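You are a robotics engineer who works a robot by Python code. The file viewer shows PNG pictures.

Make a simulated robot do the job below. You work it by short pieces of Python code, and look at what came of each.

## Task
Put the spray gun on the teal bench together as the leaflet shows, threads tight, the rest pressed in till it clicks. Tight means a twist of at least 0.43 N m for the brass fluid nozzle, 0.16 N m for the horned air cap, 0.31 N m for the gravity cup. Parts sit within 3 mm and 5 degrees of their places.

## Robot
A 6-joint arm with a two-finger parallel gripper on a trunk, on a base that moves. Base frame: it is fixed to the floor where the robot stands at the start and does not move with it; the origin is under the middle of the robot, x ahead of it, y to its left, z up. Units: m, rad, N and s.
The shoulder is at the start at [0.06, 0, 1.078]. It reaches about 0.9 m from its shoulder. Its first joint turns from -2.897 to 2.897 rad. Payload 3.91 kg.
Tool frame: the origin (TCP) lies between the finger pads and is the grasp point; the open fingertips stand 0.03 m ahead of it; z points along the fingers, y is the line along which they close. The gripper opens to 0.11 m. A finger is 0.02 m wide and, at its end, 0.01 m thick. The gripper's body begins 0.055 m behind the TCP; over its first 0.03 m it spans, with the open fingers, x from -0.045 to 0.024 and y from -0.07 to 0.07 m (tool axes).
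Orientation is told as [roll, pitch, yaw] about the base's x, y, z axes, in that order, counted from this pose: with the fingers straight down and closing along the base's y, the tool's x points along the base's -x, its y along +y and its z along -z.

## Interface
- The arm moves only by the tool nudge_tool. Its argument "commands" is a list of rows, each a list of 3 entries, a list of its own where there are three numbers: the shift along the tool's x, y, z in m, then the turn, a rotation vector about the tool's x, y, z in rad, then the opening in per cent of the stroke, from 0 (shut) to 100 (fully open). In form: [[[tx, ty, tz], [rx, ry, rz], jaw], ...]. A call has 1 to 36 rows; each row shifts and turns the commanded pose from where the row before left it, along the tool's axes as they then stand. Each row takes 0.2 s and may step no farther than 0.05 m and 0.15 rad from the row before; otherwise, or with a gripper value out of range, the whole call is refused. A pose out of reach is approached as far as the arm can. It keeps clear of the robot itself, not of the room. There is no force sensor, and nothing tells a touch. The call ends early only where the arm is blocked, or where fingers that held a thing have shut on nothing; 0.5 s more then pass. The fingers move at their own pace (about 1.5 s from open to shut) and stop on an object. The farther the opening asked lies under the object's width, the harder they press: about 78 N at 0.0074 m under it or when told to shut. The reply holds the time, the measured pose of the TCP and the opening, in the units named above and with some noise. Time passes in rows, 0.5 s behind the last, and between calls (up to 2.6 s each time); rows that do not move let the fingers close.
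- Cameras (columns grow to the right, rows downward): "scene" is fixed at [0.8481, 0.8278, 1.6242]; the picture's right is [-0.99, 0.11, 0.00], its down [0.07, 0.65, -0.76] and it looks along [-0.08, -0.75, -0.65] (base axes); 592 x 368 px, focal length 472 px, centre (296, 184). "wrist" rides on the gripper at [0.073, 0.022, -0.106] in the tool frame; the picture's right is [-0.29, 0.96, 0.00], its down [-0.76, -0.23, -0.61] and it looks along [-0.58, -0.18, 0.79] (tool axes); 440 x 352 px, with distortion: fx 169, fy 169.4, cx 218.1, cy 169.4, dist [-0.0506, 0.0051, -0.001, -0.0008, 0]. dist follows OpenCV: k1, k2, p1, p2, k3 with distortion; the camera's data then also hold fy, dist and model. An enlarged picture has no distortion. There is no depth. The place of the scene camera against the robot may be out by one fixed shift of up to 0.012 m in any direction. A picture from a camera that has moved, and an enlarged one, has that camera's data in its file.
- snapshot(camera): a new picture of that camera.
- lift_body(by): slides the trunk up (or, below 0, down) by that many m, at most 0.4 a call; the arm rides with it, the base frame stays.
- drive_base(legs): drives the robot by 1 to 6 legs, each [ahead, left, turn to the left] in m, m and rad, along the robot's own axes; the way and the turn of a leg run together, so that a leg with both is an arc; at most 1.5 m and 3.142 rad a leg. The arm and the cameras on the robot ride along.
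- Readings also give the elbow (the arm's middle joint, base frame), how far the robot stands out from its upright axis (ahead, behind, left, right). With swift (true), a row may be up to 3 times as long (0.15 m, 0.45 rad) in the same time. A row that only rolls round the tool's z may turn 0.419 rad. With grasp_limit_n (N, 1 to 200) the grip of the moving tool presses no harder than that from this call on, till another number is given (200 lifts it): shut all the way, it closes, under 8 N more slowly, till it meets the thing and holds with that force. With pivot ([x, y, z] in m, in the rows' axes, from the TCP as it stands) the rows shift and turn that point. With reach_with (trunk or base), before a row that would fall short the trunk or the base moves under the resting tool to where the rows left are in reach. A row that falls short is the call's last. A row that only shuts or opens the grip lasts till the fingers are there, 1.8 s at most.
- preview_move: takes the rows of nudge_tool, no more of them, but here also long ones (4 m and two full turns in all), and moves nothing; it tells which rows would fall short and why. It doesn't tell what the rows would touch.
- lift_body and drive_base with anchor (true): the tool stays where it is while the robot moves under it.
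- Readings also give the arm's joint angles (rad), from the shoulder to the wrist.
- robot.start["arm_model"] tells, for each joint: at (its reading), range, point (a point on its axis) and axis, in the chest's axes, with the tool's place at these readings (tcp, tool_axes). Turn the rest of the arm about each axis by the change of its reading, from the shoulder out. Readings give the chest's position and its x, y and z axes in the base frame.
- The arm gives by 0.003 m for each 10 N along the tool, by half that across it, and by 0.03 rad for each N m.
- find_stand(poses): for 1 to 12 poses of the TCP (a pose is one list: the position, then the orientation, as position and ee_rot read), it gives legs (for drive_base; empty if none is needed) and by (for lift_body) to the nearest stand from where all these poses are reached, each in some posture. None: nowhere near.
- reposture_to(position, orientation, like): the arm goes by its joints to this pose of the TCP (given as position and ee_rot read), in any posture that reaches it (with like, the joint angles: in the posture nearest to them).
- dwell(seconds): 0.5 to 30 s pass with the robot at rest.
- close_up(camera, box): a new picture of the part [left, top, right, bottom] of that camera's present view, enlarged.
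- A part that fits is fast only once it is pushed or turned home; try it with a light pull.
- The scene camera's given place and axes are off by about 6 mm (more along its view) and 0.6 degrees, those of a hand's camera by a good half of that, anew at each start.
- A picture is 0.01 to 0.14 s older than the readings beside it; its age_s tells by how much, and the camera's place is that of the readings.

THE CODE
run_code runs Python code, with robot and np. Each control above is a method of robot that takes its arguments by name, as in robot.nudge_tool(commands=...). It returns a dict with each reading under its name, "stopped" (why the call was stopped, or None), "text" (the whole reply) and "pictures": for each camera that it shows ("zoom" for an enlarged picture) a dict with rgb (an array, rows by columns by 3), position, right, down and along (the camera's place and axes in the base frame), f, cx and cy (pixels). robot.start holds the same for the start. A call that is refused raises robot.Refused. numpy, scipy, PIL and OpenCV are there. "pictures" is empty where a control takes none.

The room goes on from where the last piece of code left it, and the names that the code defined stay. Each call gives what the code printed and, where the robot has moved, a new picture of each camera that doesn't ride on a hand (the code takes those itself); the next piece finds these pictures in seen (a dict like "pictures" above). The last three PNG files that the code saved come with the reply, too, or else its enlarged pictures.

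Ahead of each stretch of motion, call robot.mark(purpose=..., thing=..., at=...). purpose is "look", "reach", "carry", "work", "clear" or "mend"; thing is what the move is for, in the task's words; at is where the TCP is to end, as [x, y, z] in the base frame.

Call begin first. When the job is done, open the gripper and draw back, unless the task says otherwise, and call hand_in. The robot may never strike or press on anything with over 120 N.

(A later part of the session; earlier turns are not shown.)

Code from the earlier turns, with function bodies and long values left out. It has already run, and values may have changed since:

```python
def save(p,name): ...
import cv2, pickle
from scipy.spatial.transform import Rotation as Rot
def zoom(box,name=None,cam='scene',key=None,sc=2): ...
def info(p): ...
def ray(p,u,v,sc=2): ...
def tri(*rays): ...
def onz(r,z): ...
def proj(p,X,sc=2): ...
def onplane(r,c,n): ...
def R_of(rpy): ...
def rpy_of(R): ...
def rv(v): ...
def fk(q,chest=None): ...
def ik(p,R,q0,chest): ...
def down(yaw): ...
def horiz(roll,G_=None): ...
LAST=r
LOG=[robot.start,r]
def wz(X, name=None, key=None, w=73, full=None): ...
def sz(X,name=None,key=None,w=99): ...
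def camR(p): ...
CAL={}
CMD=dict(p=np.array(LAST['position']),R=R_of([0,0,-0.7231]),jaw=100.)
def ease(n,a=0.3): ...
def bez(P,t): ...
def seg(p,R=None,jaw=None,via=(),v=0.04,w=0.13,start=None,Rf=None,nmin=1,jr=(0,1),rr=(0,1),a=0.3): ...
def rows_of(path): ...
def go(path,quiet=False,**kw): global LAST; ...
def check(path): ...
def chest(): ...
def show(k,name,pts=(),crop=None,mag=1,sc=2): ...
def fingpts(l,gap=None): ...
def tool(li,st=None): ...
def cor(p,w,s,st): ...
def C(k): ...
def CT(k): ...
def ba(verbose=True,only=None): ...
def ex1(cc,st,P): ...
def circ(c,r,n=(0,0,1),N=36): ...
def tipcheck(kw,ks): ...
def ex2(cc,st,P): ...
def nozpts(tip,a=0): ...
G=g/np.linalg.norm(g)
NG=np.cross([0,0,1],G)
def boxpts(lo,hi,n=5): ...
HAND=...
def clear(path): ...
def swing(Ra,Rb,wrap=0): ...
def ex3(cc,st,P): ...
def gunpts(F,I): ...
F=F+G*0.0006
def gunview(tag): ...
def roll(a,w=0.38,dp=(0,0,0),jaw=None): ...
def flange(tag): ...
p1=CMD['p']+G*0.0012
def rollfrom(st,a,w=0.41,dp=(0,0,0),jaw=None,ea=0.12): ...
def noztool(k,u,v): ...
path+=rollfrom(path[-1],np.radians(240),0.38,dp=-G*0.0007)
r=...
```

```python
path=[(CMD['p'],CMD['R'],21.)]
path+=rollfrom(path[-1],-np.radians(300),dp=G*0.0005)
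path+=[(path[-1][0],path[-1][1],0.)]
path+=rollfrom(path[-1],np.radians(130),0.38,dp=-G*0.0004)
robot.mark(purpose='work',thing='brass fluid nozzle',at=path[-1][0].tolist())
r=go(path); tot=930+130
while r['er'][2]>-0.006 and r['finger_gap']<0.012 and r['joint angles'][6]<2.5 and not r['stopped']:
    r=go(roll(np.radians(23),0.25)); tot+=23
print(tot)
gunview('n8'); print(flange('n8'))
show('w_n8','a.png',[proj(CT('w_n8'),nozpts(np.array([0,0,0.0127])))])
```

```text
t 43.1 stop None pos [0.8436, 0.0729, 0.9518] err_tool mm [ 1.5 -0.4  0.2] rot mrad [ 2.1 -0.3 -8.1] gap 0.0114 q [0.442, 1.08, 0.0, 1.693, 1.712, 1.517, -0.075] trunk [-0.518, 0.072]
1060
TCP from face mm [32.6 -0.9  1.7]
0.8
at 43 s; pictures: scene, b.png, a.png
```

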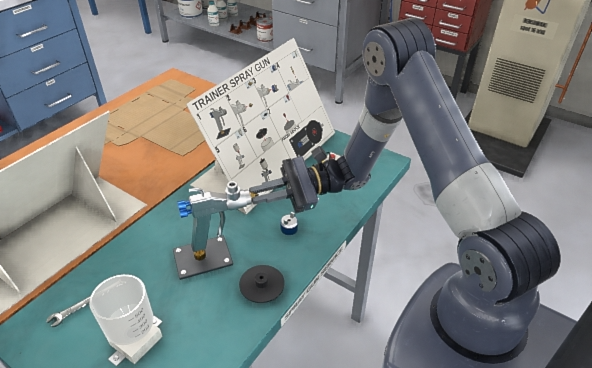

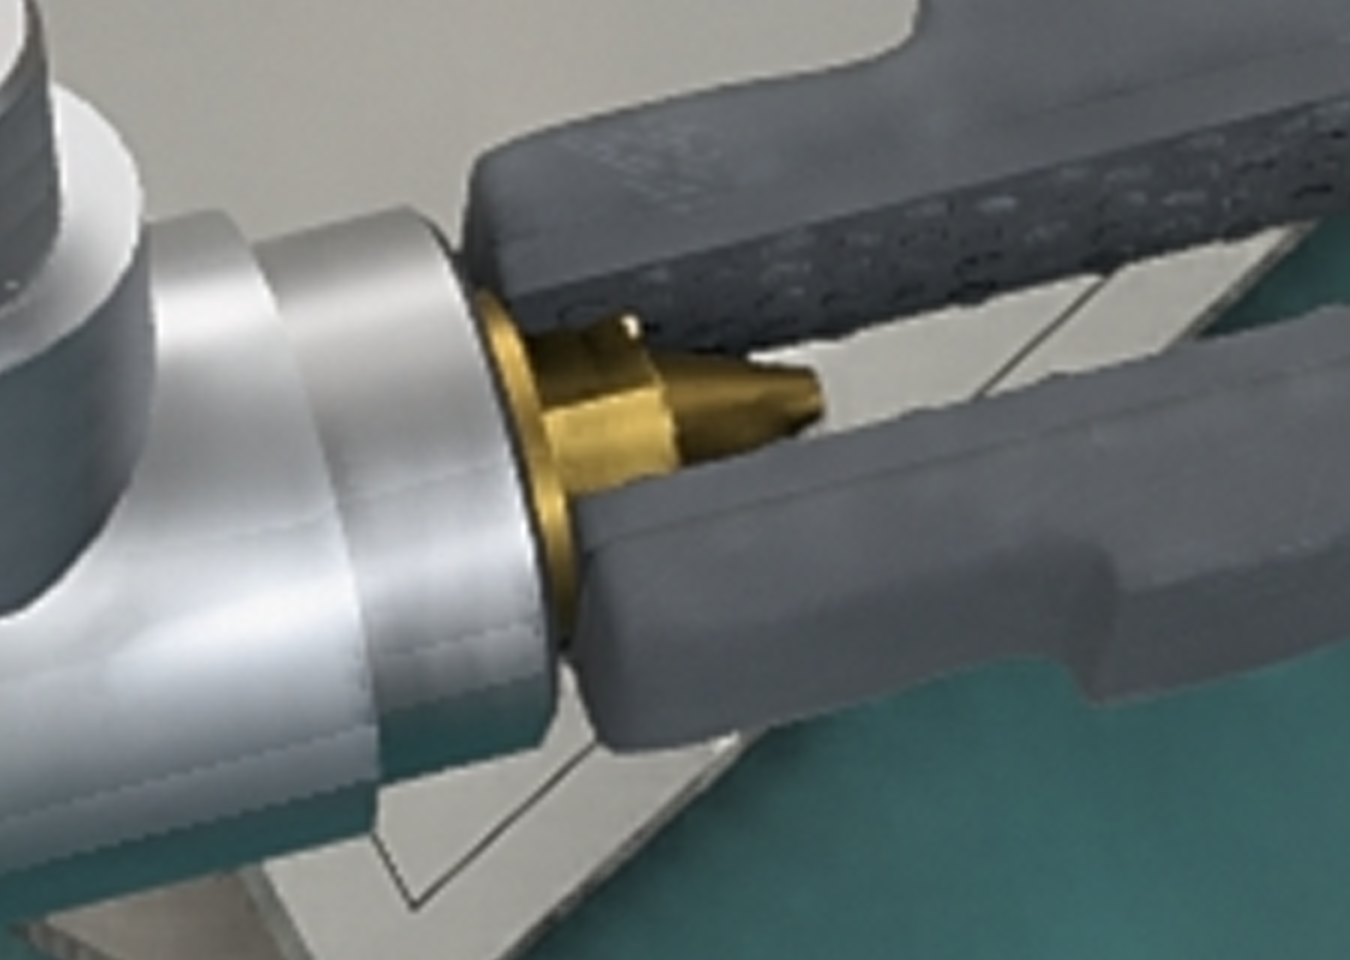

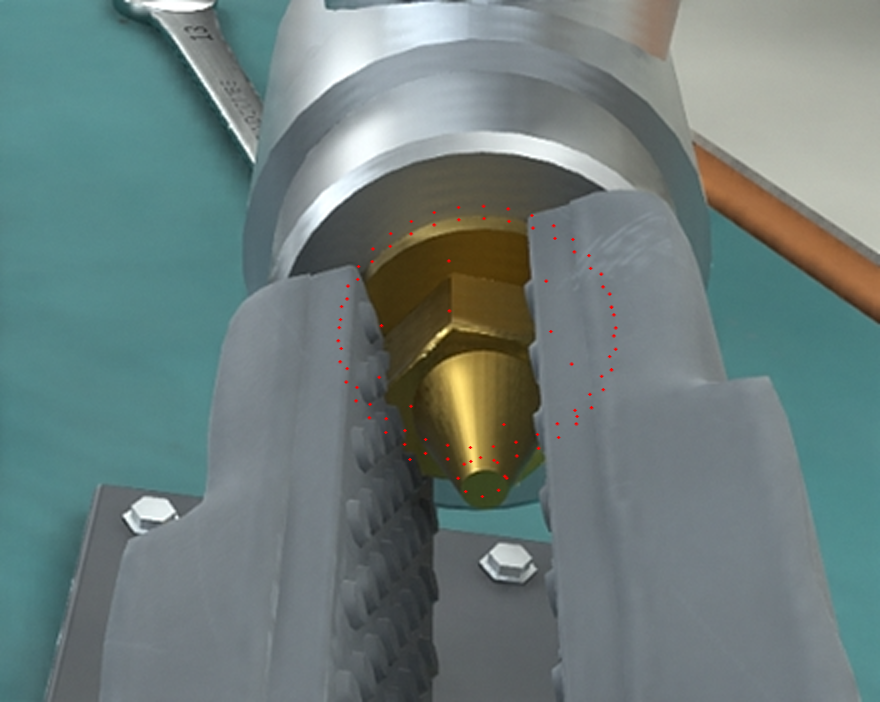

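```python
for i in range(3):
    r=go(roll(np.radians(12),0.15)); tot+=12
    if r['er'][2]<-0.021 or r['finger_gap']>0.0122 or r['stopped']: break
print(tot)
gunview('n9')
show('w_n9','a.png',[proj(CT('w_n9'),nozpts(np.array([0,0,0.0117])))])
```

```text
t 43.8 stop None pos [0.8436, 0.0727, 0.9517] err_tool mm [ 1.2 -0.6  0.2] rot mrad [  2.2  -1.6 -17.6] gap 0.0115 q [0.442, 1.082, 0.0, 1.691, 1.71, 1.515, 0.126] trunk [-0.518, 0.072]
t 44.5 stop None pos [0.8435, 0.0727, 0.9503] err_tool mm [-0.3 -0.8  0.1] rot mrad [  5.   -0.4 -16. ] gap 0.0109 q [0.442, 1.084, 0.0, 1.689, 1.71, 1.517, 0.335] trunk [-0.518, 0.072]
t 45.2 stop None pos [0.8434, 0.0726, 0.9504] err_tool mm [-0.4 -0.7 -0.1] rot mrad [  1.6  -2.5 -12.9] gap 0.0126 q [0.442, 1.082, 0.0, 1.691, 1.709, 1.517, 0.546] trunk [-0.518, 0.072]
1096
TCP from face mm [32.9 -0.6  0.3]
at 45 s; pictures: scene, b.png, a.png
```

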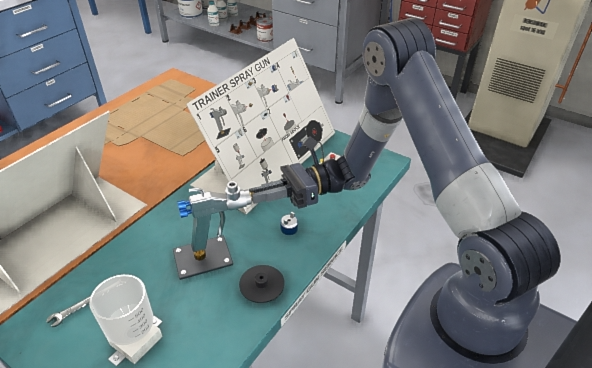

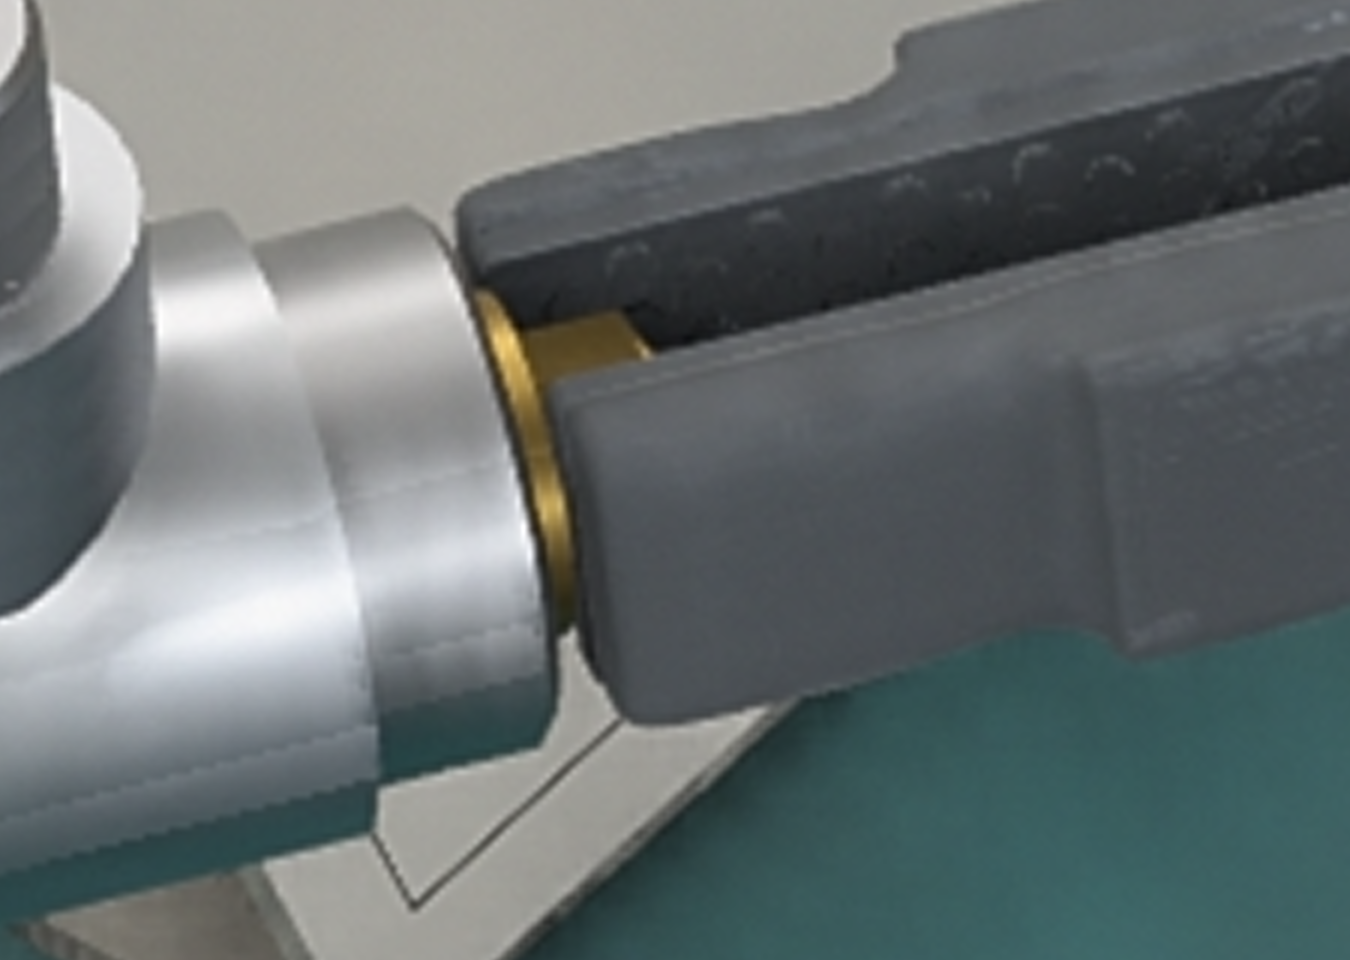

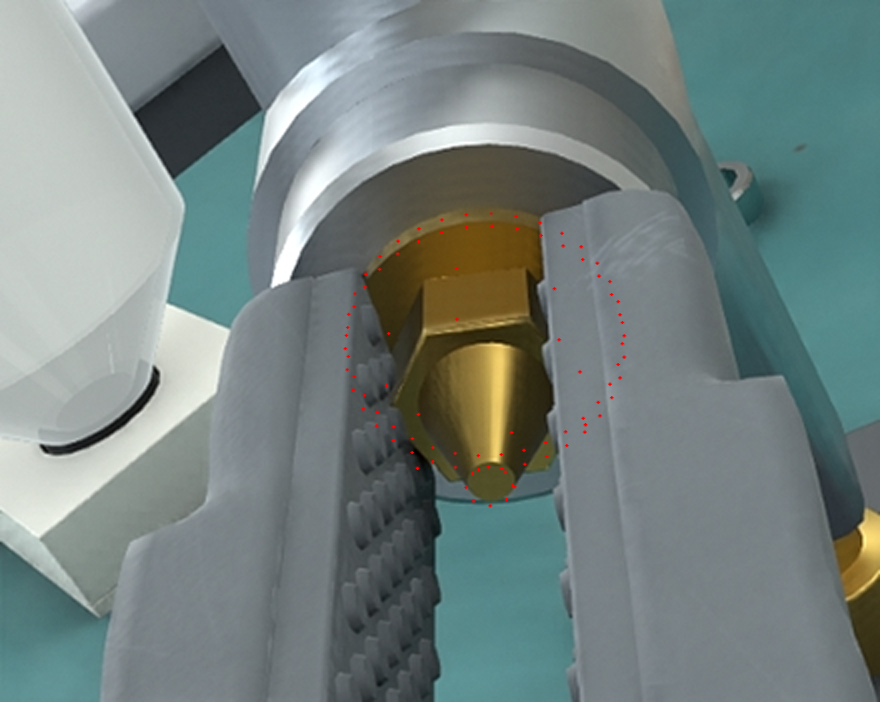

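```python
ims=[]
f=LOG[-1]['cam']; 
def projfull(X):
    Rc=rv(CAL['w'][3:]); d=(np.atleast_2d(X)-CAL['w'][:3])@Rc
    K=np.array([[f['f'],0,f['cx']],[0,f['fy'],f['cy']],[0,0,1]]); return cv2.projectPoints(d,np.zeros(3),np.zeros(3),K,f['dist'])[0][:,0]
u,v=projfull([0,0,.024])[0].astype(int)
for l in LOG[-4:]:
    ims.append(cv2.resize(l['cam']['rgb'][v-16:v+14,u-13:u+14,::-1],None,fx=12,fy=12,interpolation=cv2.INTER_CUBIC))
cv2.imwrite('b.png',np.hstack(ims))
for k,uvs in [('w_n8',[(454,325)]),('w_n9',[(423,328),(531,318)])]:
    tip=dict(w_n8=(485,488),w_n9=(491,481))[k]; t0=onplane(ray(CT(k),*tip),np.array([0,0,.0117]),np.array([0,0,1.]))
    for uv in uvs:
        x=onplane(ray(CT(k),*uv),np.array([0,0,.0222]),np.array([0,0,1.]))-t0; print(k,np.hypot(*x[:2]),np.degrees(np.arctan2(x[1],x[0])))
for i,l in enumerate(LOG[5:]):
    Rcm=camR(l['cam'])@rv(CAL['tn'][3:]).T; q,e=ik(l['cmd']['p'],l['cmd']['R'],l['joint angles'],chest())
    print(i+5,np.round(l['er'][2]*1e3,1),np.round(Rot.from_matrix(l['cmd']['R'].T@Rcm).as_rotvec()[2]*1e3,1),np.round((np.array(l['joint angles'])-q)*1e3,1))
```

```text
w_n8 0.00704086869292243 -0.11509988211629547
w_n9 0.007537336550216795 -21.282281491690778
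w_n9 0.007310186739522608 40.45840668572949
5 -0.2 -0.9 [ 3.4 -1.1  0.   3.5 -3.4 -0.8 -1.4]
6 1.8 2.0 [ 3.8 -2.5  0.   2.4 -5.6 -0.6  2. ]
7 1.8 1.7 [ 13.2  -1.1   0.    2.9 -14.1   4.1  -1.3]
8 0.8 1.3 [ 13.1   1.3   0.    1.  -14.    6.1   0.6]
9 -3.6 -3.6 [ 5.7 -0.8  0.   1.5 -9.2  1.3 -2.2]
10 1.8 -1.0 [ 3.8  1.5  0.   2.6 -0.5  0.1 -2.8]
11 0.4 0.7 [ 3.5 -0.8  0.   1.5 -7.   0.2  1.8]
12 -2.4 -2.3 [ 3.2 -0.8  0.   0.  -3.5  0.9 -2.4]
13 -0.6 -1.2 [ 1.6 -0.9  0.   1.9 -4.  -1.  -2.4]
14 -8.1 -7.8 [ 0.4 -2.4  0.   1.7 -1.7  0.9 -7.6]
15 -17.6 -17.8 [  0.4  -0.4   0.   -0.3  -3.7  -1.1 -16.1]
16 -16.0 -17.6 [  0.4   1.5   0.   -2.2  -3.7   0.9 -16.5]
17 -12.9 -14.1 [  0.4  -0.5   0.   -0.1  -4.7   0.9 -15. ]
at 45 s; pictures: b.png
```

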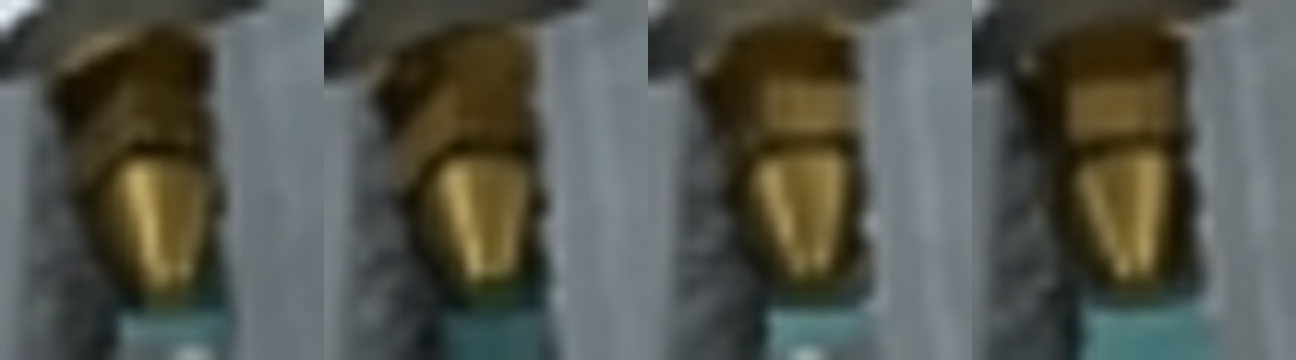

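```python
CH=CAL['P']['caphole']
h1=tri(ray(C('w1_cap'),412,427),ray(C('s_cap'),633,213)); h2=tri(ray(C('w1_cap'),524,394),ray(C('s_cap'),544,301),ray(C('w0_cap'),481,454)); print(h1,h2)
d=h2[0]-h1[0]; HORN=np.degrees(np.arctan2(d[1],d[0])); print(HORN,CH)
INL=CAL['P']['inlet']
GUNPTS=np.concatenate([circ(F-G*d,r,G,16) for d,r in [(-.02,.002),(-.015,.004),(-.01,.0075),(-.002,.0105),(0,.0165),(.01,.019),(.02,.019),(.03,.019),(.05,.019)]]+[circ(INL-[0,0,d],r,N=12) for d,r in[(0,.01),(.014,.015)]])
from scipy.spatial import cKDTree
def fingers(j):
    h=j*0.0011/2; return np.r_[boxpts([-.01,h,-.055],[.01,h+.014,.03],6),boxpts([-.01,-h-.014,-.055],[.01,-h,.03],6)]
def gunclear(path):
    T=cKDTree(GUNPTS); a=[round(T.query(HAND@R.T+p)[0].min()*1e3) for p,R,j in path]; b=[round(T.query(fingers(j)@R.T+p)[0].min()*1e3) for p,R,j in path]; print('hand',a,'\nfingers',b); return min(a)
YC=np.radians(30)
p0=CMD['p'].copy(); Ra=CMD['R'].copy()
back=[(p0,Ra,24.)]+[(p0+G*d,Ra,j) for d,j in [(0.005,28),(0.016,32),(0.030,36)]]
hov=np.array([CH[0],CH[1],0.888])
path=back+seg(hov,down(YC),54,via=[p0+G*0.075,[CH[0]-0.005,CH[1],0.93]],start=back[-1],Rf=swing(Ra,down(YC)),w=0.148,a=0.12)
o=check(path); clear(path); gunclear(path); print(robot.preview_move(commands=rows_of(path))['text'])
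def cappts(c): return np.r_[circ(c,.004,N=12),circ(c,.0175),circ(c-[0,0,.003],.0205),circ(c-[0,0,.029],.0205)]
show('s_cap','a.png',[proj(C('s_cap'),cappts(CH))],crop=[440,180,740,510],mag=3)
```

```text
(array([0.7798, 0.0301, 0.844 ]), [np.float64(0.00016283422125904588), np.float64(0.00016283422125906954)]) (array([0.7991, 0.0528, 0.8442]), [np.float64(0.00022744919203044508), np.float64(4.3350855027156156e-05), np.float64(0.0002623799784371212)])
49.71020163660716 [0.7896 0.0414 0.8307]
28 rows; qmin [ 0.1303  0.7346  0.      1.5431 -0.0002  0.7071  0.5549  0.    ] 
 qmax [0.5364 1.0825 0.     1.7569 1.7137 1.5435 4.9069 0.    ] 
 end [ 0.1303  0.8082  0.      1.5431 -0.0002  0.7894  4.9069  0.    ]
{'cap': 0.051, 'filt': 0.125, 'lid': 0.11, 'cup': 0.312, 'bench': 0.084, 'leaflet': 0.097}
hand [68, 73, 84, 98, 99, 101, 104, 108, 110, 112, 114, 113, 112, 108, 102, 95, 87, 78, 69, 59, 51, 44, 40, 36, 34, 32, 31, 29] 
fingers [3, 8, 13, 22, 22, 23, 25, 26, 27, 28, 29, 29, 28, 28, 29, 30, 32, 37, 42, 48, 53, 58, 62, 66, 68, 68, 68, 69]
would fall short: row 20, 21, 22, 23, 24, 25, 26 (row 20: joint 6 at its end (1 is at the shoulder); short by 0.003 m and 0.14 rad; another posture of the arm reaches the last pose; with reach_with the robot looks for a place from which the rows are in reach)
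at 45 s; pictures: scene, a.png
```

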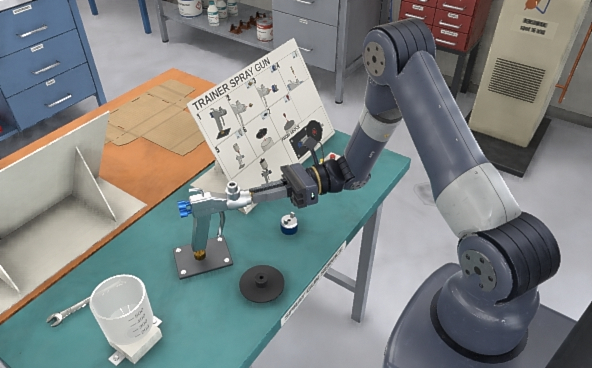

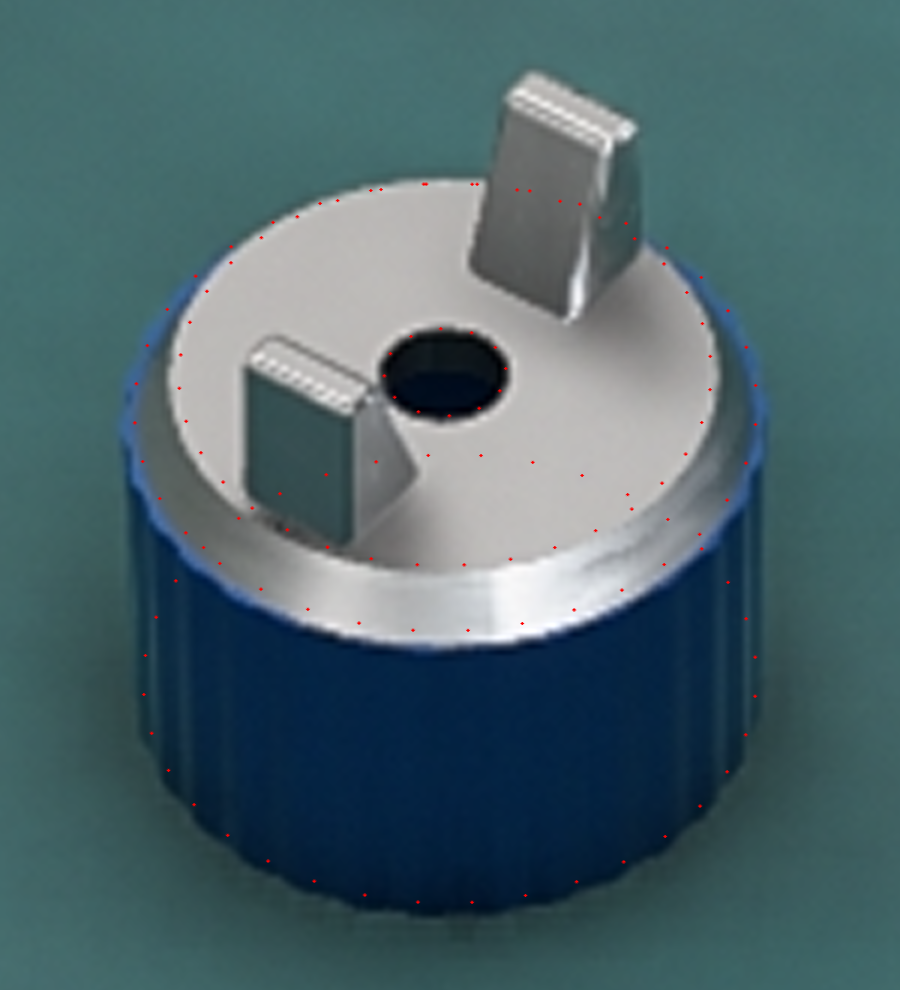

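```python
grasp=np.array([CH[0],CH[1],0.8375])
sw=swing(Ra,down(YC),-1)
back=[(p0,Ra,24.)]+[(p0+G*d,Ra@rv([0,0,-a]),j) for d,a,j in [(0.006,0.1,28),(0.017,0.245,32),(0.030,0.39,36)]]
rest=seg(grasp,down(YC),55,via=[p0+G*0.075,[CH[0],CH[1],0.95],[CH[0],CH[1],0.91]],start=back[-1],Rf=swing(back[-1][1],down(YC),0),w=0.149,a=0.03,rr=(0,0.68),jr=(0,0.6))
# keep the turning rows, thin out the plain descent
turn=[x for i,x in enumerate(rest) if i==0 or Rot.from_matrix(rest[i-1][1].T@x[1]).magnitude()>1e-6]
tail=rest[len(turn):]; tail=[tail[int(round(f*(len(tail)-1)))] for f in (0.2,0.5,0.8,1.0)]
path=back+turn+tail
o=check(path); m=clear(path); gc=gunclear(path); pv=robot.preview_move(commands=rows_of(path))['text']; print(pv); print(np.array([x[0] for x in path[-8:]]))
if pv.startswith('every') and gc>20 and m>0.02:
    robot.mark(purpose='reach',thing='horned air cap',at=grasp.tolist())
    go(path)
    wz(CH,None,'w_c1',90); sz(F+G*0.03,'b.png','s_c1')
    t,Rt=tool(len(LOG)-1); print(Rt.T@(CH-t))
    show('w_c1','a.png',[proj(CT('w_c1'),np.r_[circ([0,0,.0068],.0042,N=12),circ([0,0,.0068],.018)])])
```

```text
33 rows; qmin [ 0.1303  0.7439  0.      1.5389 -0.0002  0.6821  0.1648  0.    ] 
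 qmax [0.5397 1.0825 0.     1.7533 1.7137 1.5435 4.9069 0.    ] 
 end [ 0.1303  0.9198  0.      1.5389 -0.0002  0.6821  4.9069  0.    ]
{'cap': 0.047, 'filt': 0.122, 'lid': 0.081, 'cup': 0.312, 'bench': 0.09, 'leaflet': 0.072}
hand [68, 74, 85, 98, 100, 103, 107, 110, 113, 115, 116, 116, 113, 108, 102, 96, 88, 80, 72, 63, 54, 46, 39, 35, 33, 32, 32, 31, 30, 30, 30, 30, 30] 
fingers [3, 8, 14, 22, 23, 26, 28, 30, 31, 32, 33, 33, 30, 28, 26, 27, 30, 33, 36, 39, 44, 48, 53, 58, 63, 66, 67, 69, 70, 73, 79, 85, 89]
would fall short: row 21, 22, 23, 24, 25, 26, 27, 28 (row 21: joint 6 at its end (1 is at the shoulder); short by 0.002 m and 0.105 rad; another posture of the arm reaches the last pose; with reach_with the robot looks for a place from which the rows are in reach)
[[0.7891 0.0418 0.8921]
 [0.7892 0.0417 0.8881]
 [0.7893 0.0416 0.884 ]
 [0.7894 0.0416 0.8799]
 [0.7895 0.0414 0.8678]
 [0.7896 0.0414 0.8556]
 [0.7896 0.0414 0.8434]
 [0.7896 0.0414 0.8375]]
at 45 s; pictures: scene
```

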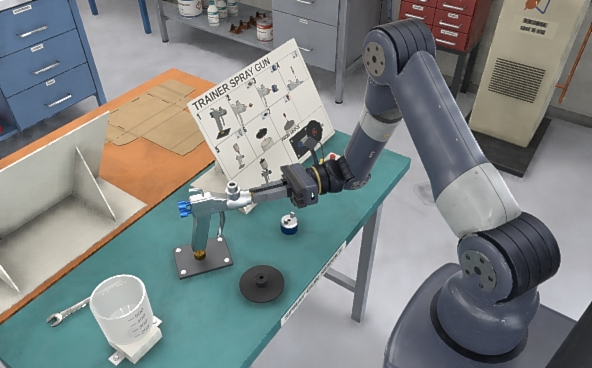

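```python
rest=seg(grasp,down(YC),55,via=[p0+G*0.075,[CH[0],CH[1],0.95],[CH[0],CH[1],0.91]],start=back[-1],Rf=swing(back[-1][1],down(YC),-1),w=0.149,a=0.03,rr=(0,0.68),jr=(0,0.6))
turn=[x for i,x in enumerate(rest) if i==0 or Rot.from_matrix(rest[i-1][1].T@x[1]).magnitude()>1e-6]
tail=rest[len(turn):]; tail=[tail[int(round(f*(len(tail)-1)))] for f in (0.15,0.5,0.82,1.0)]
path=back+turn+tail
o=check(path); m=clear(path); gc=gunclear(path); pv=robot.preview_move(commands=rows_of(path))['text']; print(pv)
if pv.startswith('every') and gc>20 and m>0.02:
    robot.mark(purpose='reach',thing='horned air cap',at=grasp.tolist())
    go(path)
    wz(CH,None,'w_c1',90); sz(F+G*0.03,'b.png','s_c1')
    t,Rt=tool(len(LOG)-1); print(Rt.T@(CH-t))
    show('w_c1','a.png',[proj(CT('w_c1'),np.r_[circ([0,0,.0068],.0042,N=12),circ([0,0,.0068],.018)])])
```

```text
33 rows; qmin [ 0.1303  0.7436  0.      1.5389 -0.0002  0.6821 -1.3765  0.    ] 
 qmax [0.5396 1.0825 0.     1.754  1.7137 1.5435 0.561  0.    ] 
 end [ 0.1303  0.9198  0.      1.5389 -0.0002  0.6821 -1.3763  0.    ]
{'cap': 0.047, 'filt': 0.124, 'lid': 0.081, 'cup': 0.298, 'bench': 0.082, 'leaflet': 0.072}
hand [68, 74, 85, 98, 100, 103, 107, 110, 113, 114, 116, 116, 114, 110, 104, 98, 91, 83, 75, 67, 59, 52, 46, 43, 39, 38, 36, 33, 30, 30, 29, 30, 30] 
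fingers [3, 8, 14, 22, 23, 25, 27, 28, 29, 30, 32, 32, 30, 27, 27, 27, 29, 31, 35, 40, 46, 51, 57, 62, 67, 70, 72, 73, 69, 72, 79, 85, 89]
every row is in reach
t 52.3 stop None pos [0.7886, 0.0418, 0.8377] err_tool mm [ 0.7  0.9 -0.2] rot mrad [-2.  -1.   0.6] gap 0.0603 q [0.131, 0.92, 0.0, 1.541, 0.002, 0.681, -1.379] trunk [-0.518, 0.072]
[-0.0007 -0.0009  0.007 ]
at 52 s; pictures: scene, b.png, a.png
```

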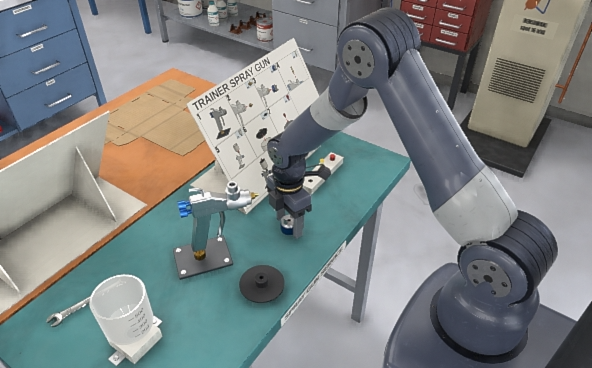

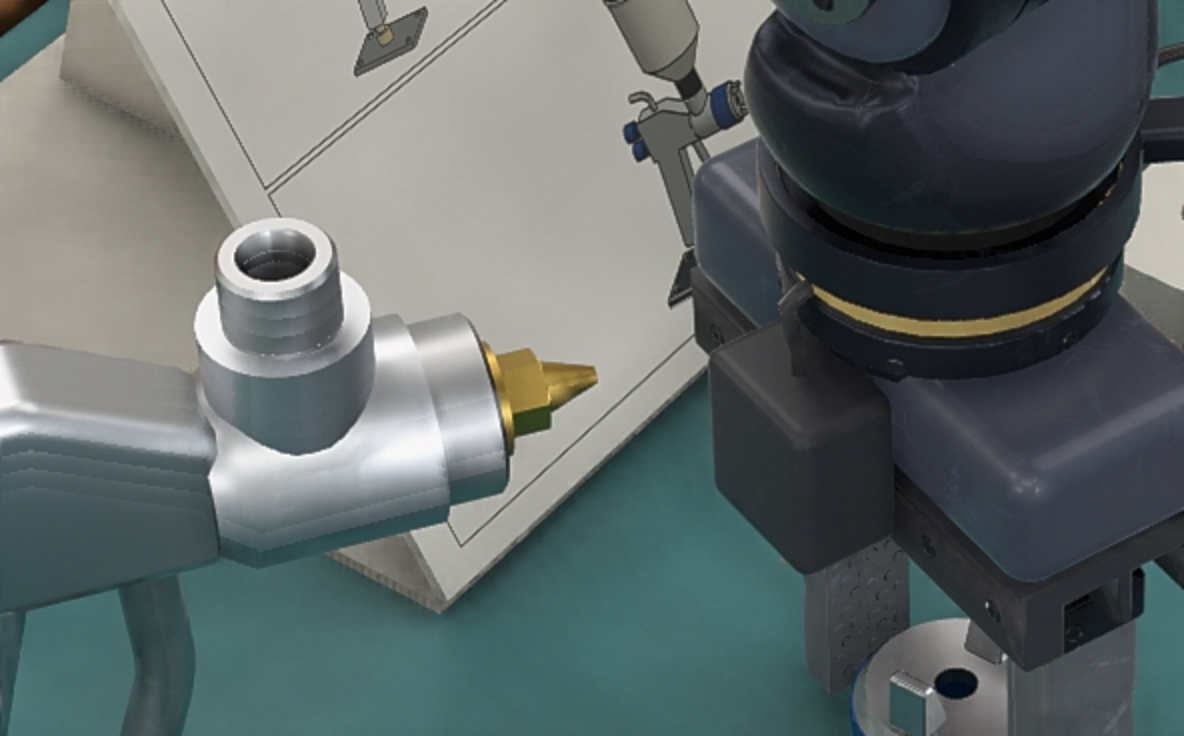

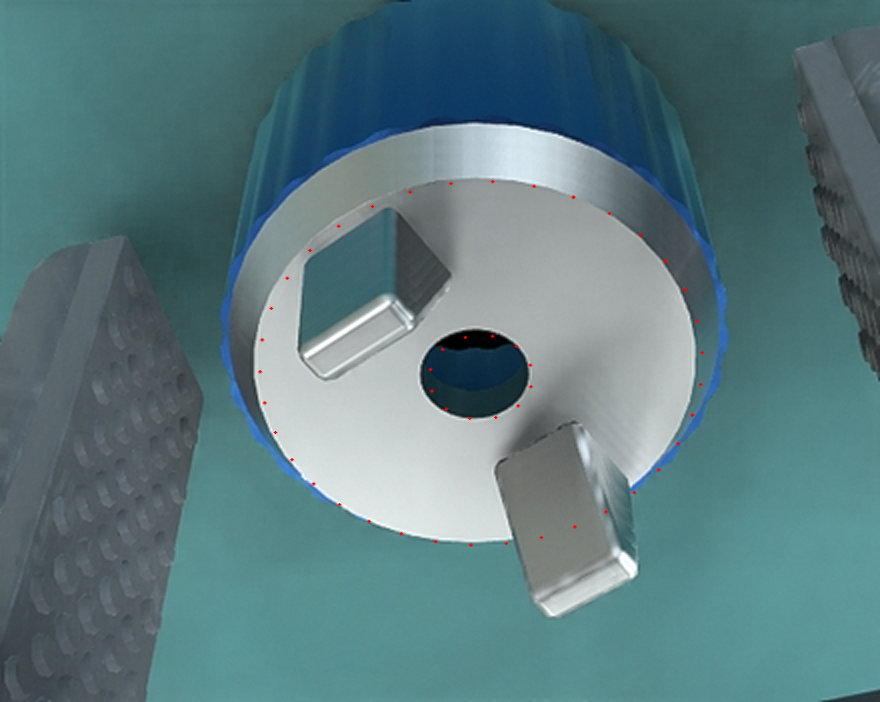

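```python
p0=CMD['p'].copy(); Ra=CMD['R'].copy(); ROLLC=np.radians(209.7); Rb=horiz(ROLLC)
pre=F+G*0.067+[0,0,0.0003]
up=[(p0,Ra,0.),(p0,Ra,0.)]+[(p0+[0,0,h],Ra,0.) for h in (0.004,0.014)]
path=up+seg(pre,Rb,0,via=[p0+[0,0.0,0.05],F+G*0.125],start=up[-1],Rf=swing(Ra,Rb),w=0.145,a=0.15)
o=check(path); m=clear(path); gc=gunclear([(p,R,39) for p,R,j in path]); pv=robot.preview_move(commands=rows_of(path))['text']; print(pv)
T=cKDTree(GUNPTS); cc=[round(T.query(circ([0,0,.036],.0215)@R.T+p)[0].min()*1e3) for p,R,j in path]; print(cc)
if pv.startswith('every') and gc>20 and m>0.02 and min(cc)>15:
    robot.mark(purpose='reach',thing='horned air cap',at=p0.tolist())
    r=go(path[:1],grasp_limit_n=45)
    if 0.037<r['finger_gap']<0.044:
        robot.mark(purpose='carry',thing='horned air cap',at=pre.tolist())
        go(path[2:])
        wz(F+G*0.045,None,'w_c2',110); sz(F+G*0.03,None,'s_c2')
        t,Rt=tool(len(LOG)-1); print(Rt.T@(F-t))
        CAPT=np.r_[circ([0,0,.0068],.0042,N=12),circ([0,0,.0068],.018),circ([0,0,.036],.0213),circ([0,0,.010],.0213)]
        show('w_c2','a.png',[proj(CT('w_c2'),CAPT),proj(C('w_c2'),circ(F-G*.0105,.019,G))])
        show('s_c2','b.png',[proj(C('s_c2'),CAPT@Rt.T+t),proj(C('s_c2'),F+np.outer(np.linspace(0,.08,17),G))],crop=[350,200,1000,560],mag=2)
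```

```text
19 rows; qmin [ 0.1303  0.7936  0.      1.5389  0.0001  0.6423 -2.2913  0.    ] 
 qmax [ 0.5605  1.0803  0.      1.7533  1.6343  1.5475 -1.3765  0.    ] 
 end [ 0.5269  1.0803  0.      1.7045  1.6343  1.5475 -2.2679  0.    ]
{'cap': 0.047, 'filt': 0.129, 'lid': 0.081, 'cup': 0.312, 'bench': 0.054, 'leaflet': 0.072}
hand [30, 30, 29, 30, 32, 39, 47, 54, 65, 75, 87, 99, 109, 117, 120, 117, 110, 104, 102] 
fingers [87, 87, 84, 78, 78, 80, 84, 88, 88, 85, 77, 66, 57, 49, 41, 35, 30, 27, 26]
every row is in reach
[151, 151, 147, 139, 136, 127, 115, 104, 92, 80, 68, 57, 47, 38, 32, 26, 23, 23, 22]
t 53.8 stop None pos [0.7888, 0.0416, 0.8381] err_tool mm [ 0.6  0.6 -0.6] rot mrad [-2.  -1.   0.6] gap 0.0409 q [0.131, 0.92, 0.0, 1.539, 0.0, 0.684, -1.379] trunk [-0.518, 0.072]
t 57.6 stop None pos [0.8105, 0.0642, 0.9499] err_tool mm [0.8 0.4 0.2] rot mrad [-1.1  1.1  0.4] gap 0.0409 q [0.527, 1.077, 0.0, 1.709, 1.635, 1.546, -2.271] trunk [-0.518, 0.072]
[-0.0006 -0.0006  0.0668]
at 58 s; pictures: scene, a.png, b.png
```

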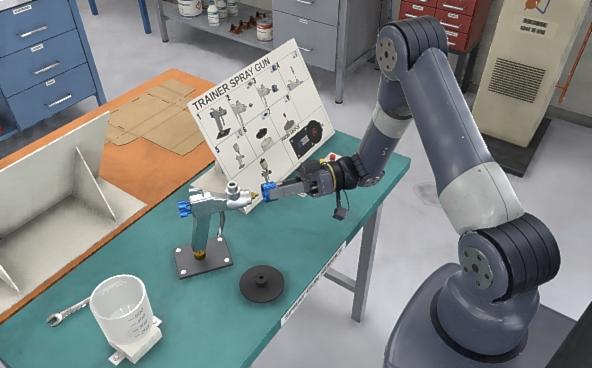

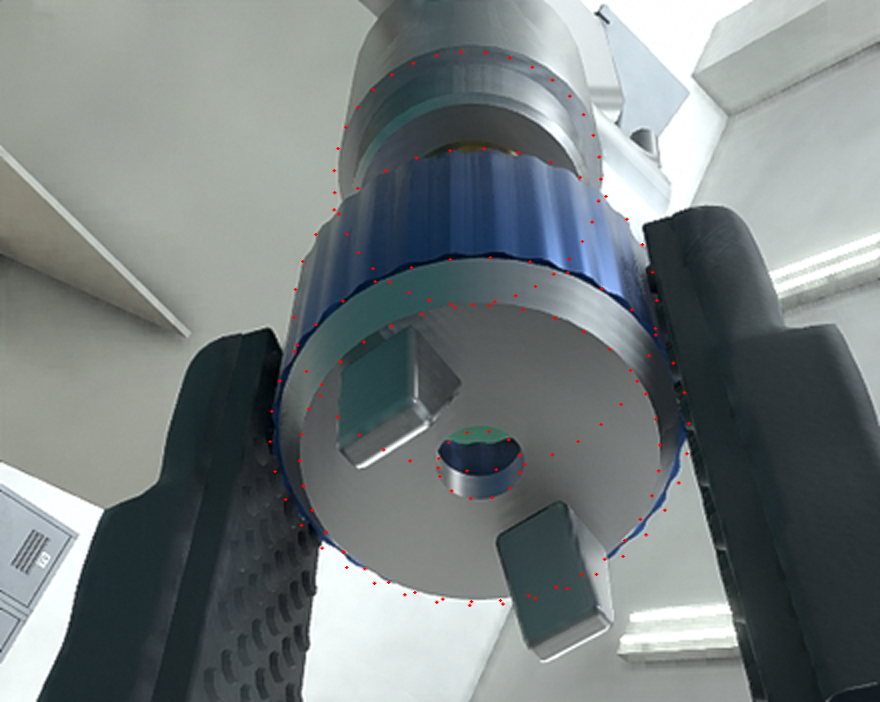

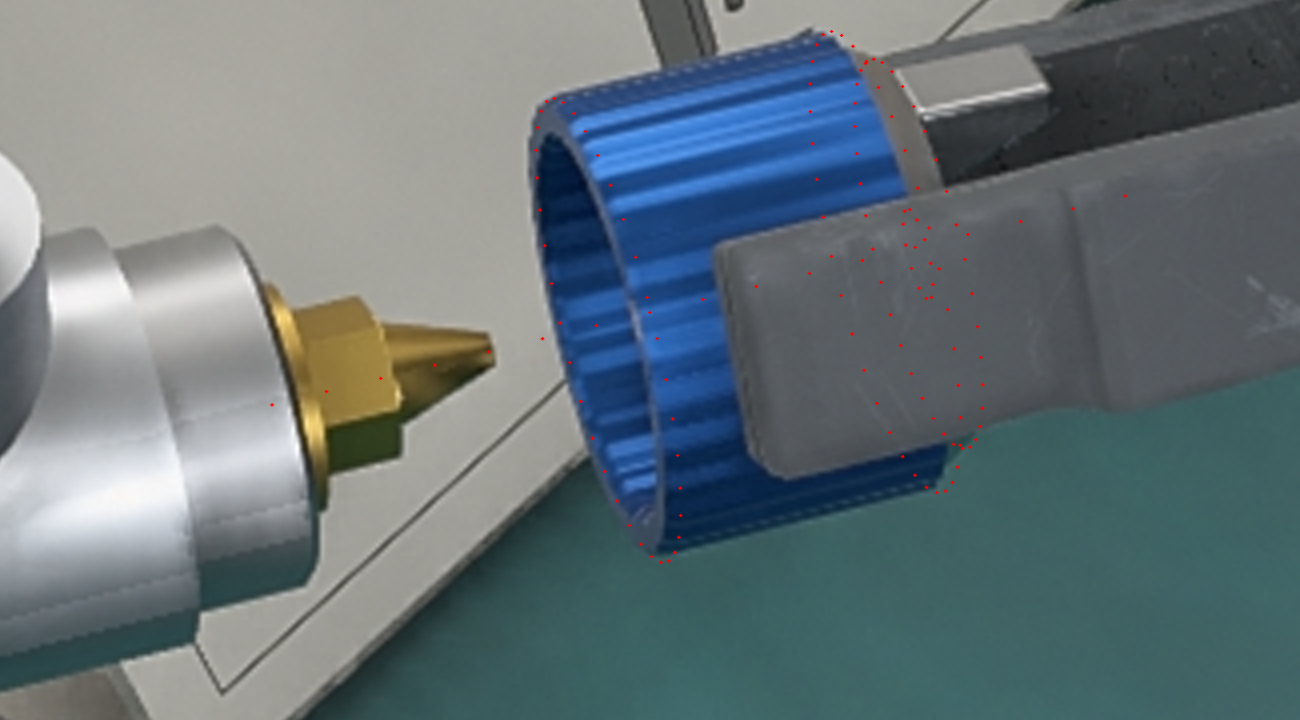

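```python
tgt=F+G*0.027+[0,0,0.0003]
robot.mark(purpose='carry',thing='horned air cap',at=tgt.tolist())
go(seg(tgt,v=0.009))
def capview(tag):
    wz(F+G*0.012,None,'w_'+tag,110); sz(F+G*0.012,None,'s_'+tag); show('s_'+tag,'b.png',crop=[420,220,870,540],mag=3)
    show('w_'+tag,'a.png',[proj(CT('w_'+tag),CAPT[:48])])
    print('TCP from face mm',np.round([(np.array(LAST['position'])-F)@a*1e3 for a in (G,NG,[0,0,1])],1))
capview('c3')
```

```text
t 59.2 stop None pos [0.8456, 0.0729, 0.9501] err_tool mm [ 0.4  0.2 -3.7] rot mrad [-2.3  0.6  0.4] gap 0.0409 q [0.433, 1.084, 0.0, 1.689, 1.721, 1.513, -2.26] trunk [-0.518, 0.072]
TCP from face mm [30.7 -0.3  0. ]
at 59 s; pictures: scene, b.png, a.png
```

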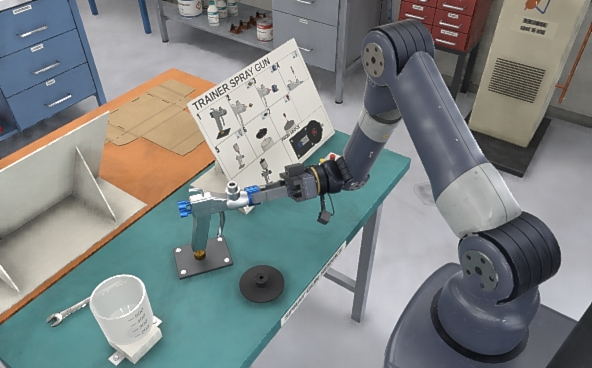

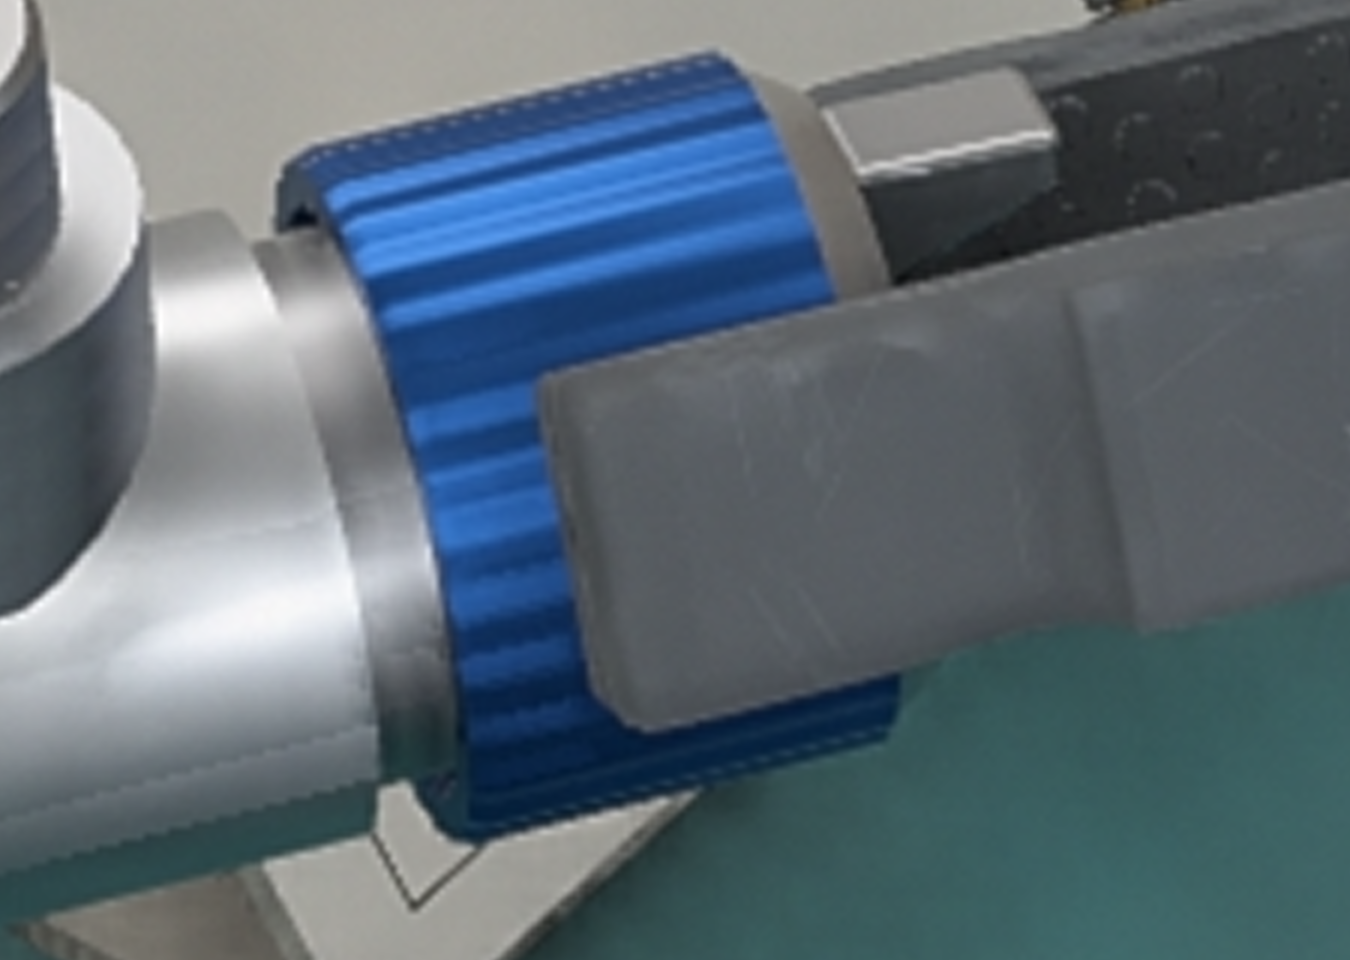

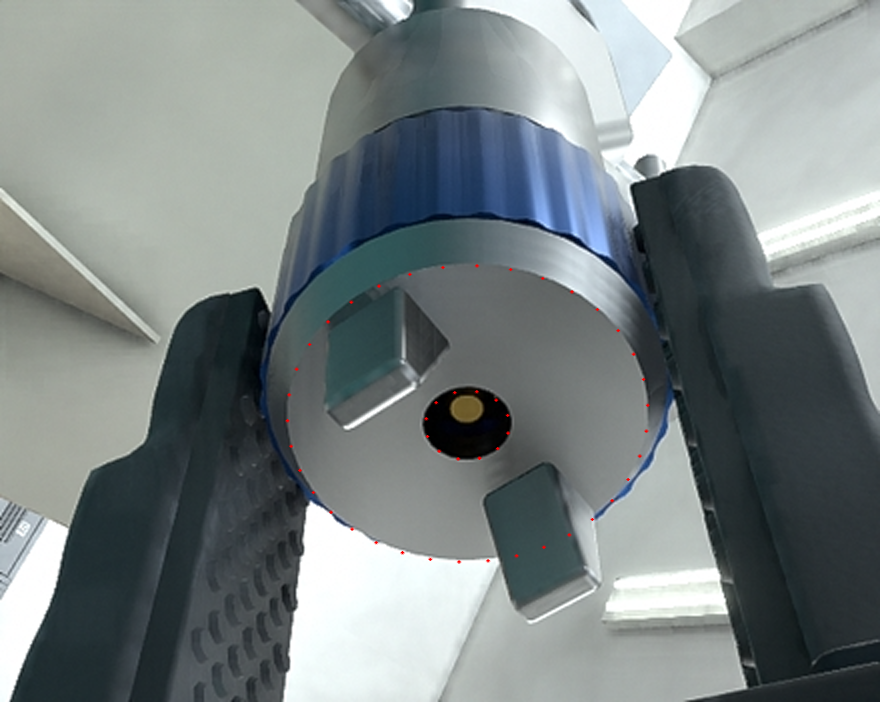

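```python
robot.mark(purpose='work',thing='horned air cap',at=CMD['p'].tolist())
go(roll(np.radians(296),0.38)); totc=296
capview('c4')
def capedge(tag):
    cam=C('s_'+tag); im=cam['rgb'].astype(np.float32); y=(im[...,2]-im[...,0])/(im.sum(2)+20)
    ds=np.arange(-13,-2,0.05); sc=[]
    for d in ds:
        a=np.radians(np.linspace(0,70,40)); X=F+G*d*1e-3+0.0211*(np.outer(np.cos(a),[0,0,1])-np.outer(np.sin(a),NG))
        uv=(proj(cam,X,1)-0.5).astype(np.float32); sc.append(cv2.remap(y,uv[None,:,0],uv[None,:,1],cv2.INTER_LINEAR).mean())
    sc=np.array(sc); return round(float(ds[np.argmax(sc>(sc[:10].mean()+sc[-30:].mean())/2)]),2)
print(capedge('c3'),capedge('c4'))
```

```text
t 63.0 stop None pos [0.8479, 0.0736, 0.9496] err_tool mm [ 0.4  0.8 -1.2] rot mrad [-3.8 -2.  -2.1] gap 0.0409 q [0.431, 1.084, 0.0, 1.689, 1.721, 1.513, 2.904] trunk [-0.518, 0.072]
TCP from face mm [28.2 -0.5 -0.5]
-7.35 -8.6
at 63 s; pictures: scene, b.png, a.png
```

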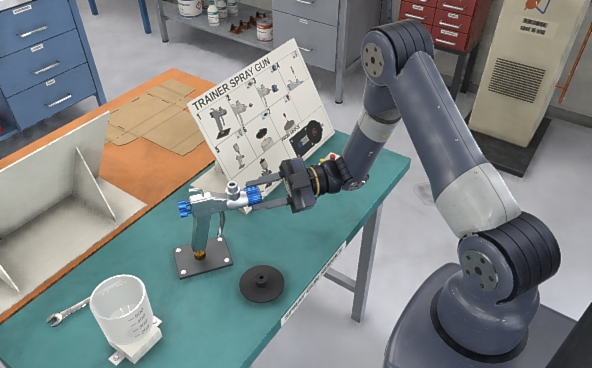

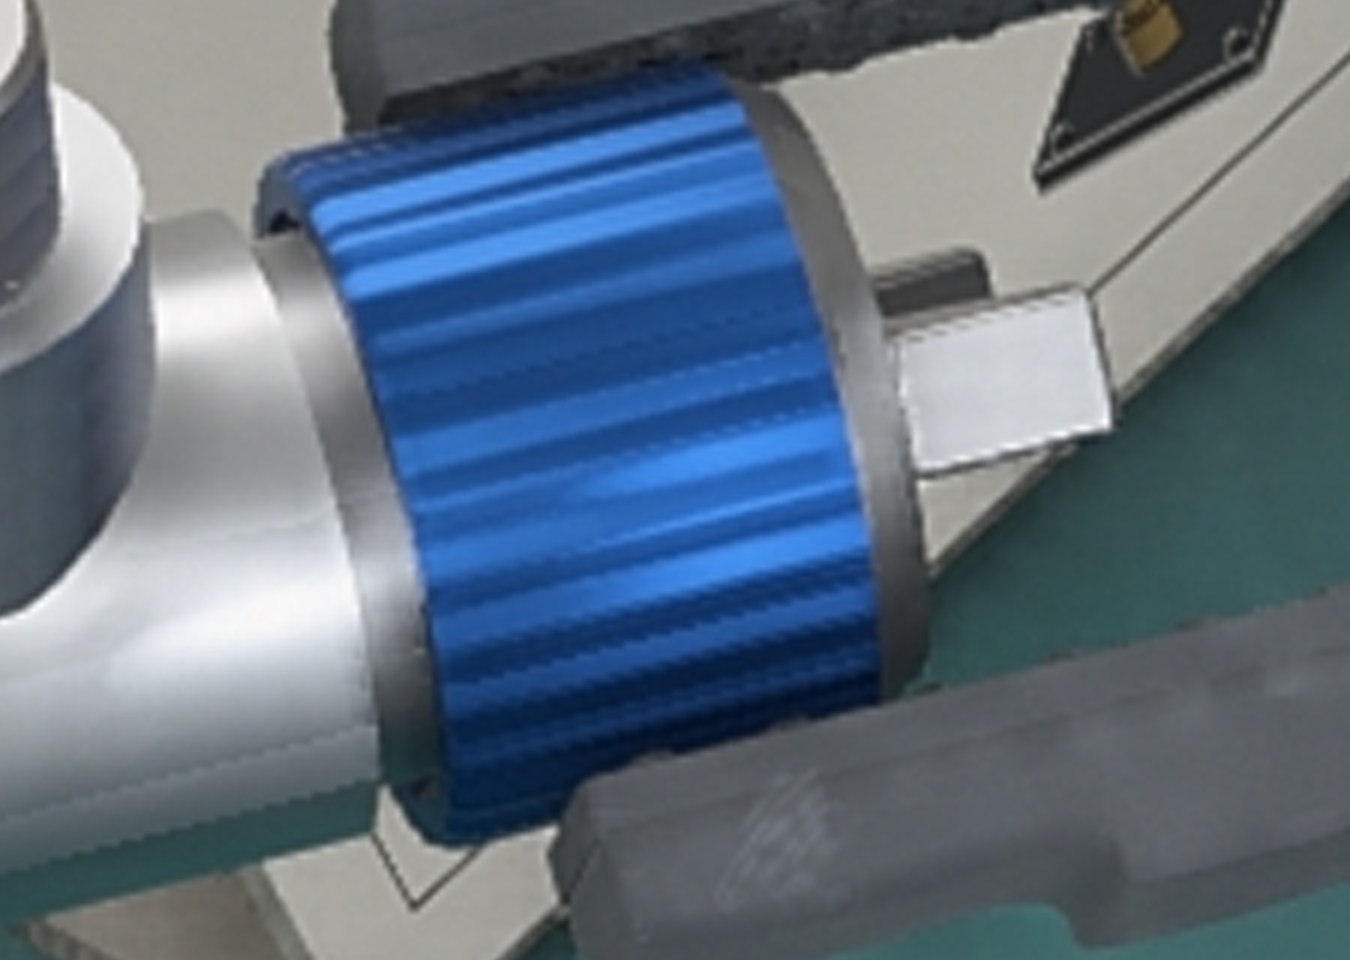

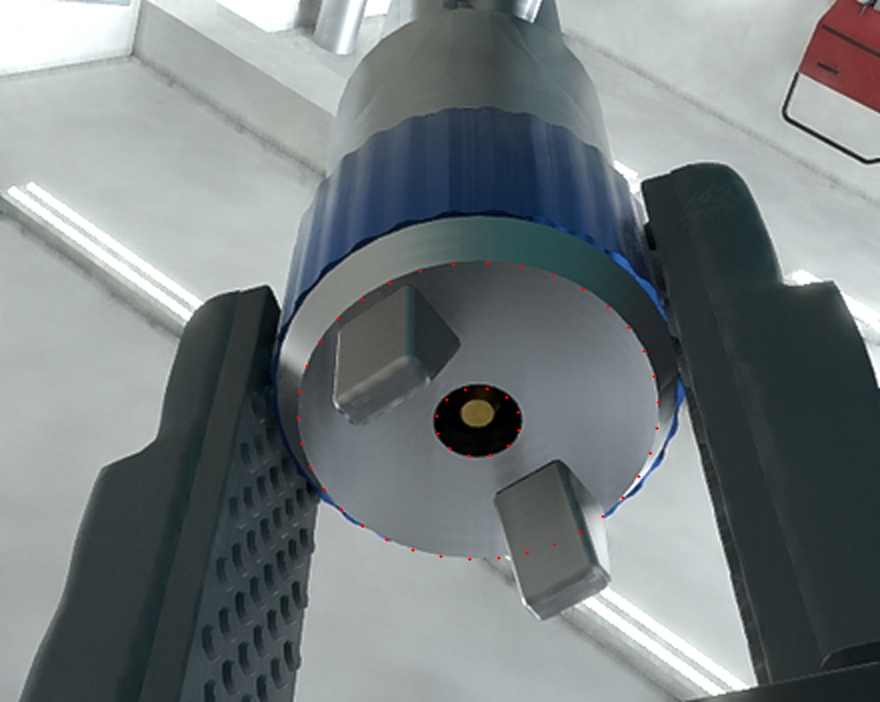

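```python
path=[(CMD['p'],CMD['R'],47.)]
path+=rollfrom(path[-1],-np.radians(330),w=0.418,ea=0.08)
path+=[(path[-1][0],path[-1][1],0.)]
path+=rollfrom(path[-1],np.radians(330),0.39,dp=-G*0.0014,ea=0.1)
print(len(path))
robot.mark(purpose='work',thing='horned air cap',at=path[-1][0].tolist())
r=go(path,grasp_limit_n=24); totc+=330
capview('c5'); print(capedge('c5'))
```

```text
34
t 71.6 stop None pos [0.8512, 0.0741, 0.9507] err_tool mm [-0.3 -0.1  0.7] rot mrad [-0.4  3.  -1.1] gap 0.041 q [0.422, 1.082, 0.0, 1.691, 1.731, 1.506, 2.904] trunk [-0.518, 0.072]
TCP from face mm [24.9 -0.1  0.6]
-10.05
at 72 s; pictures: scene, b.png, a.png
```

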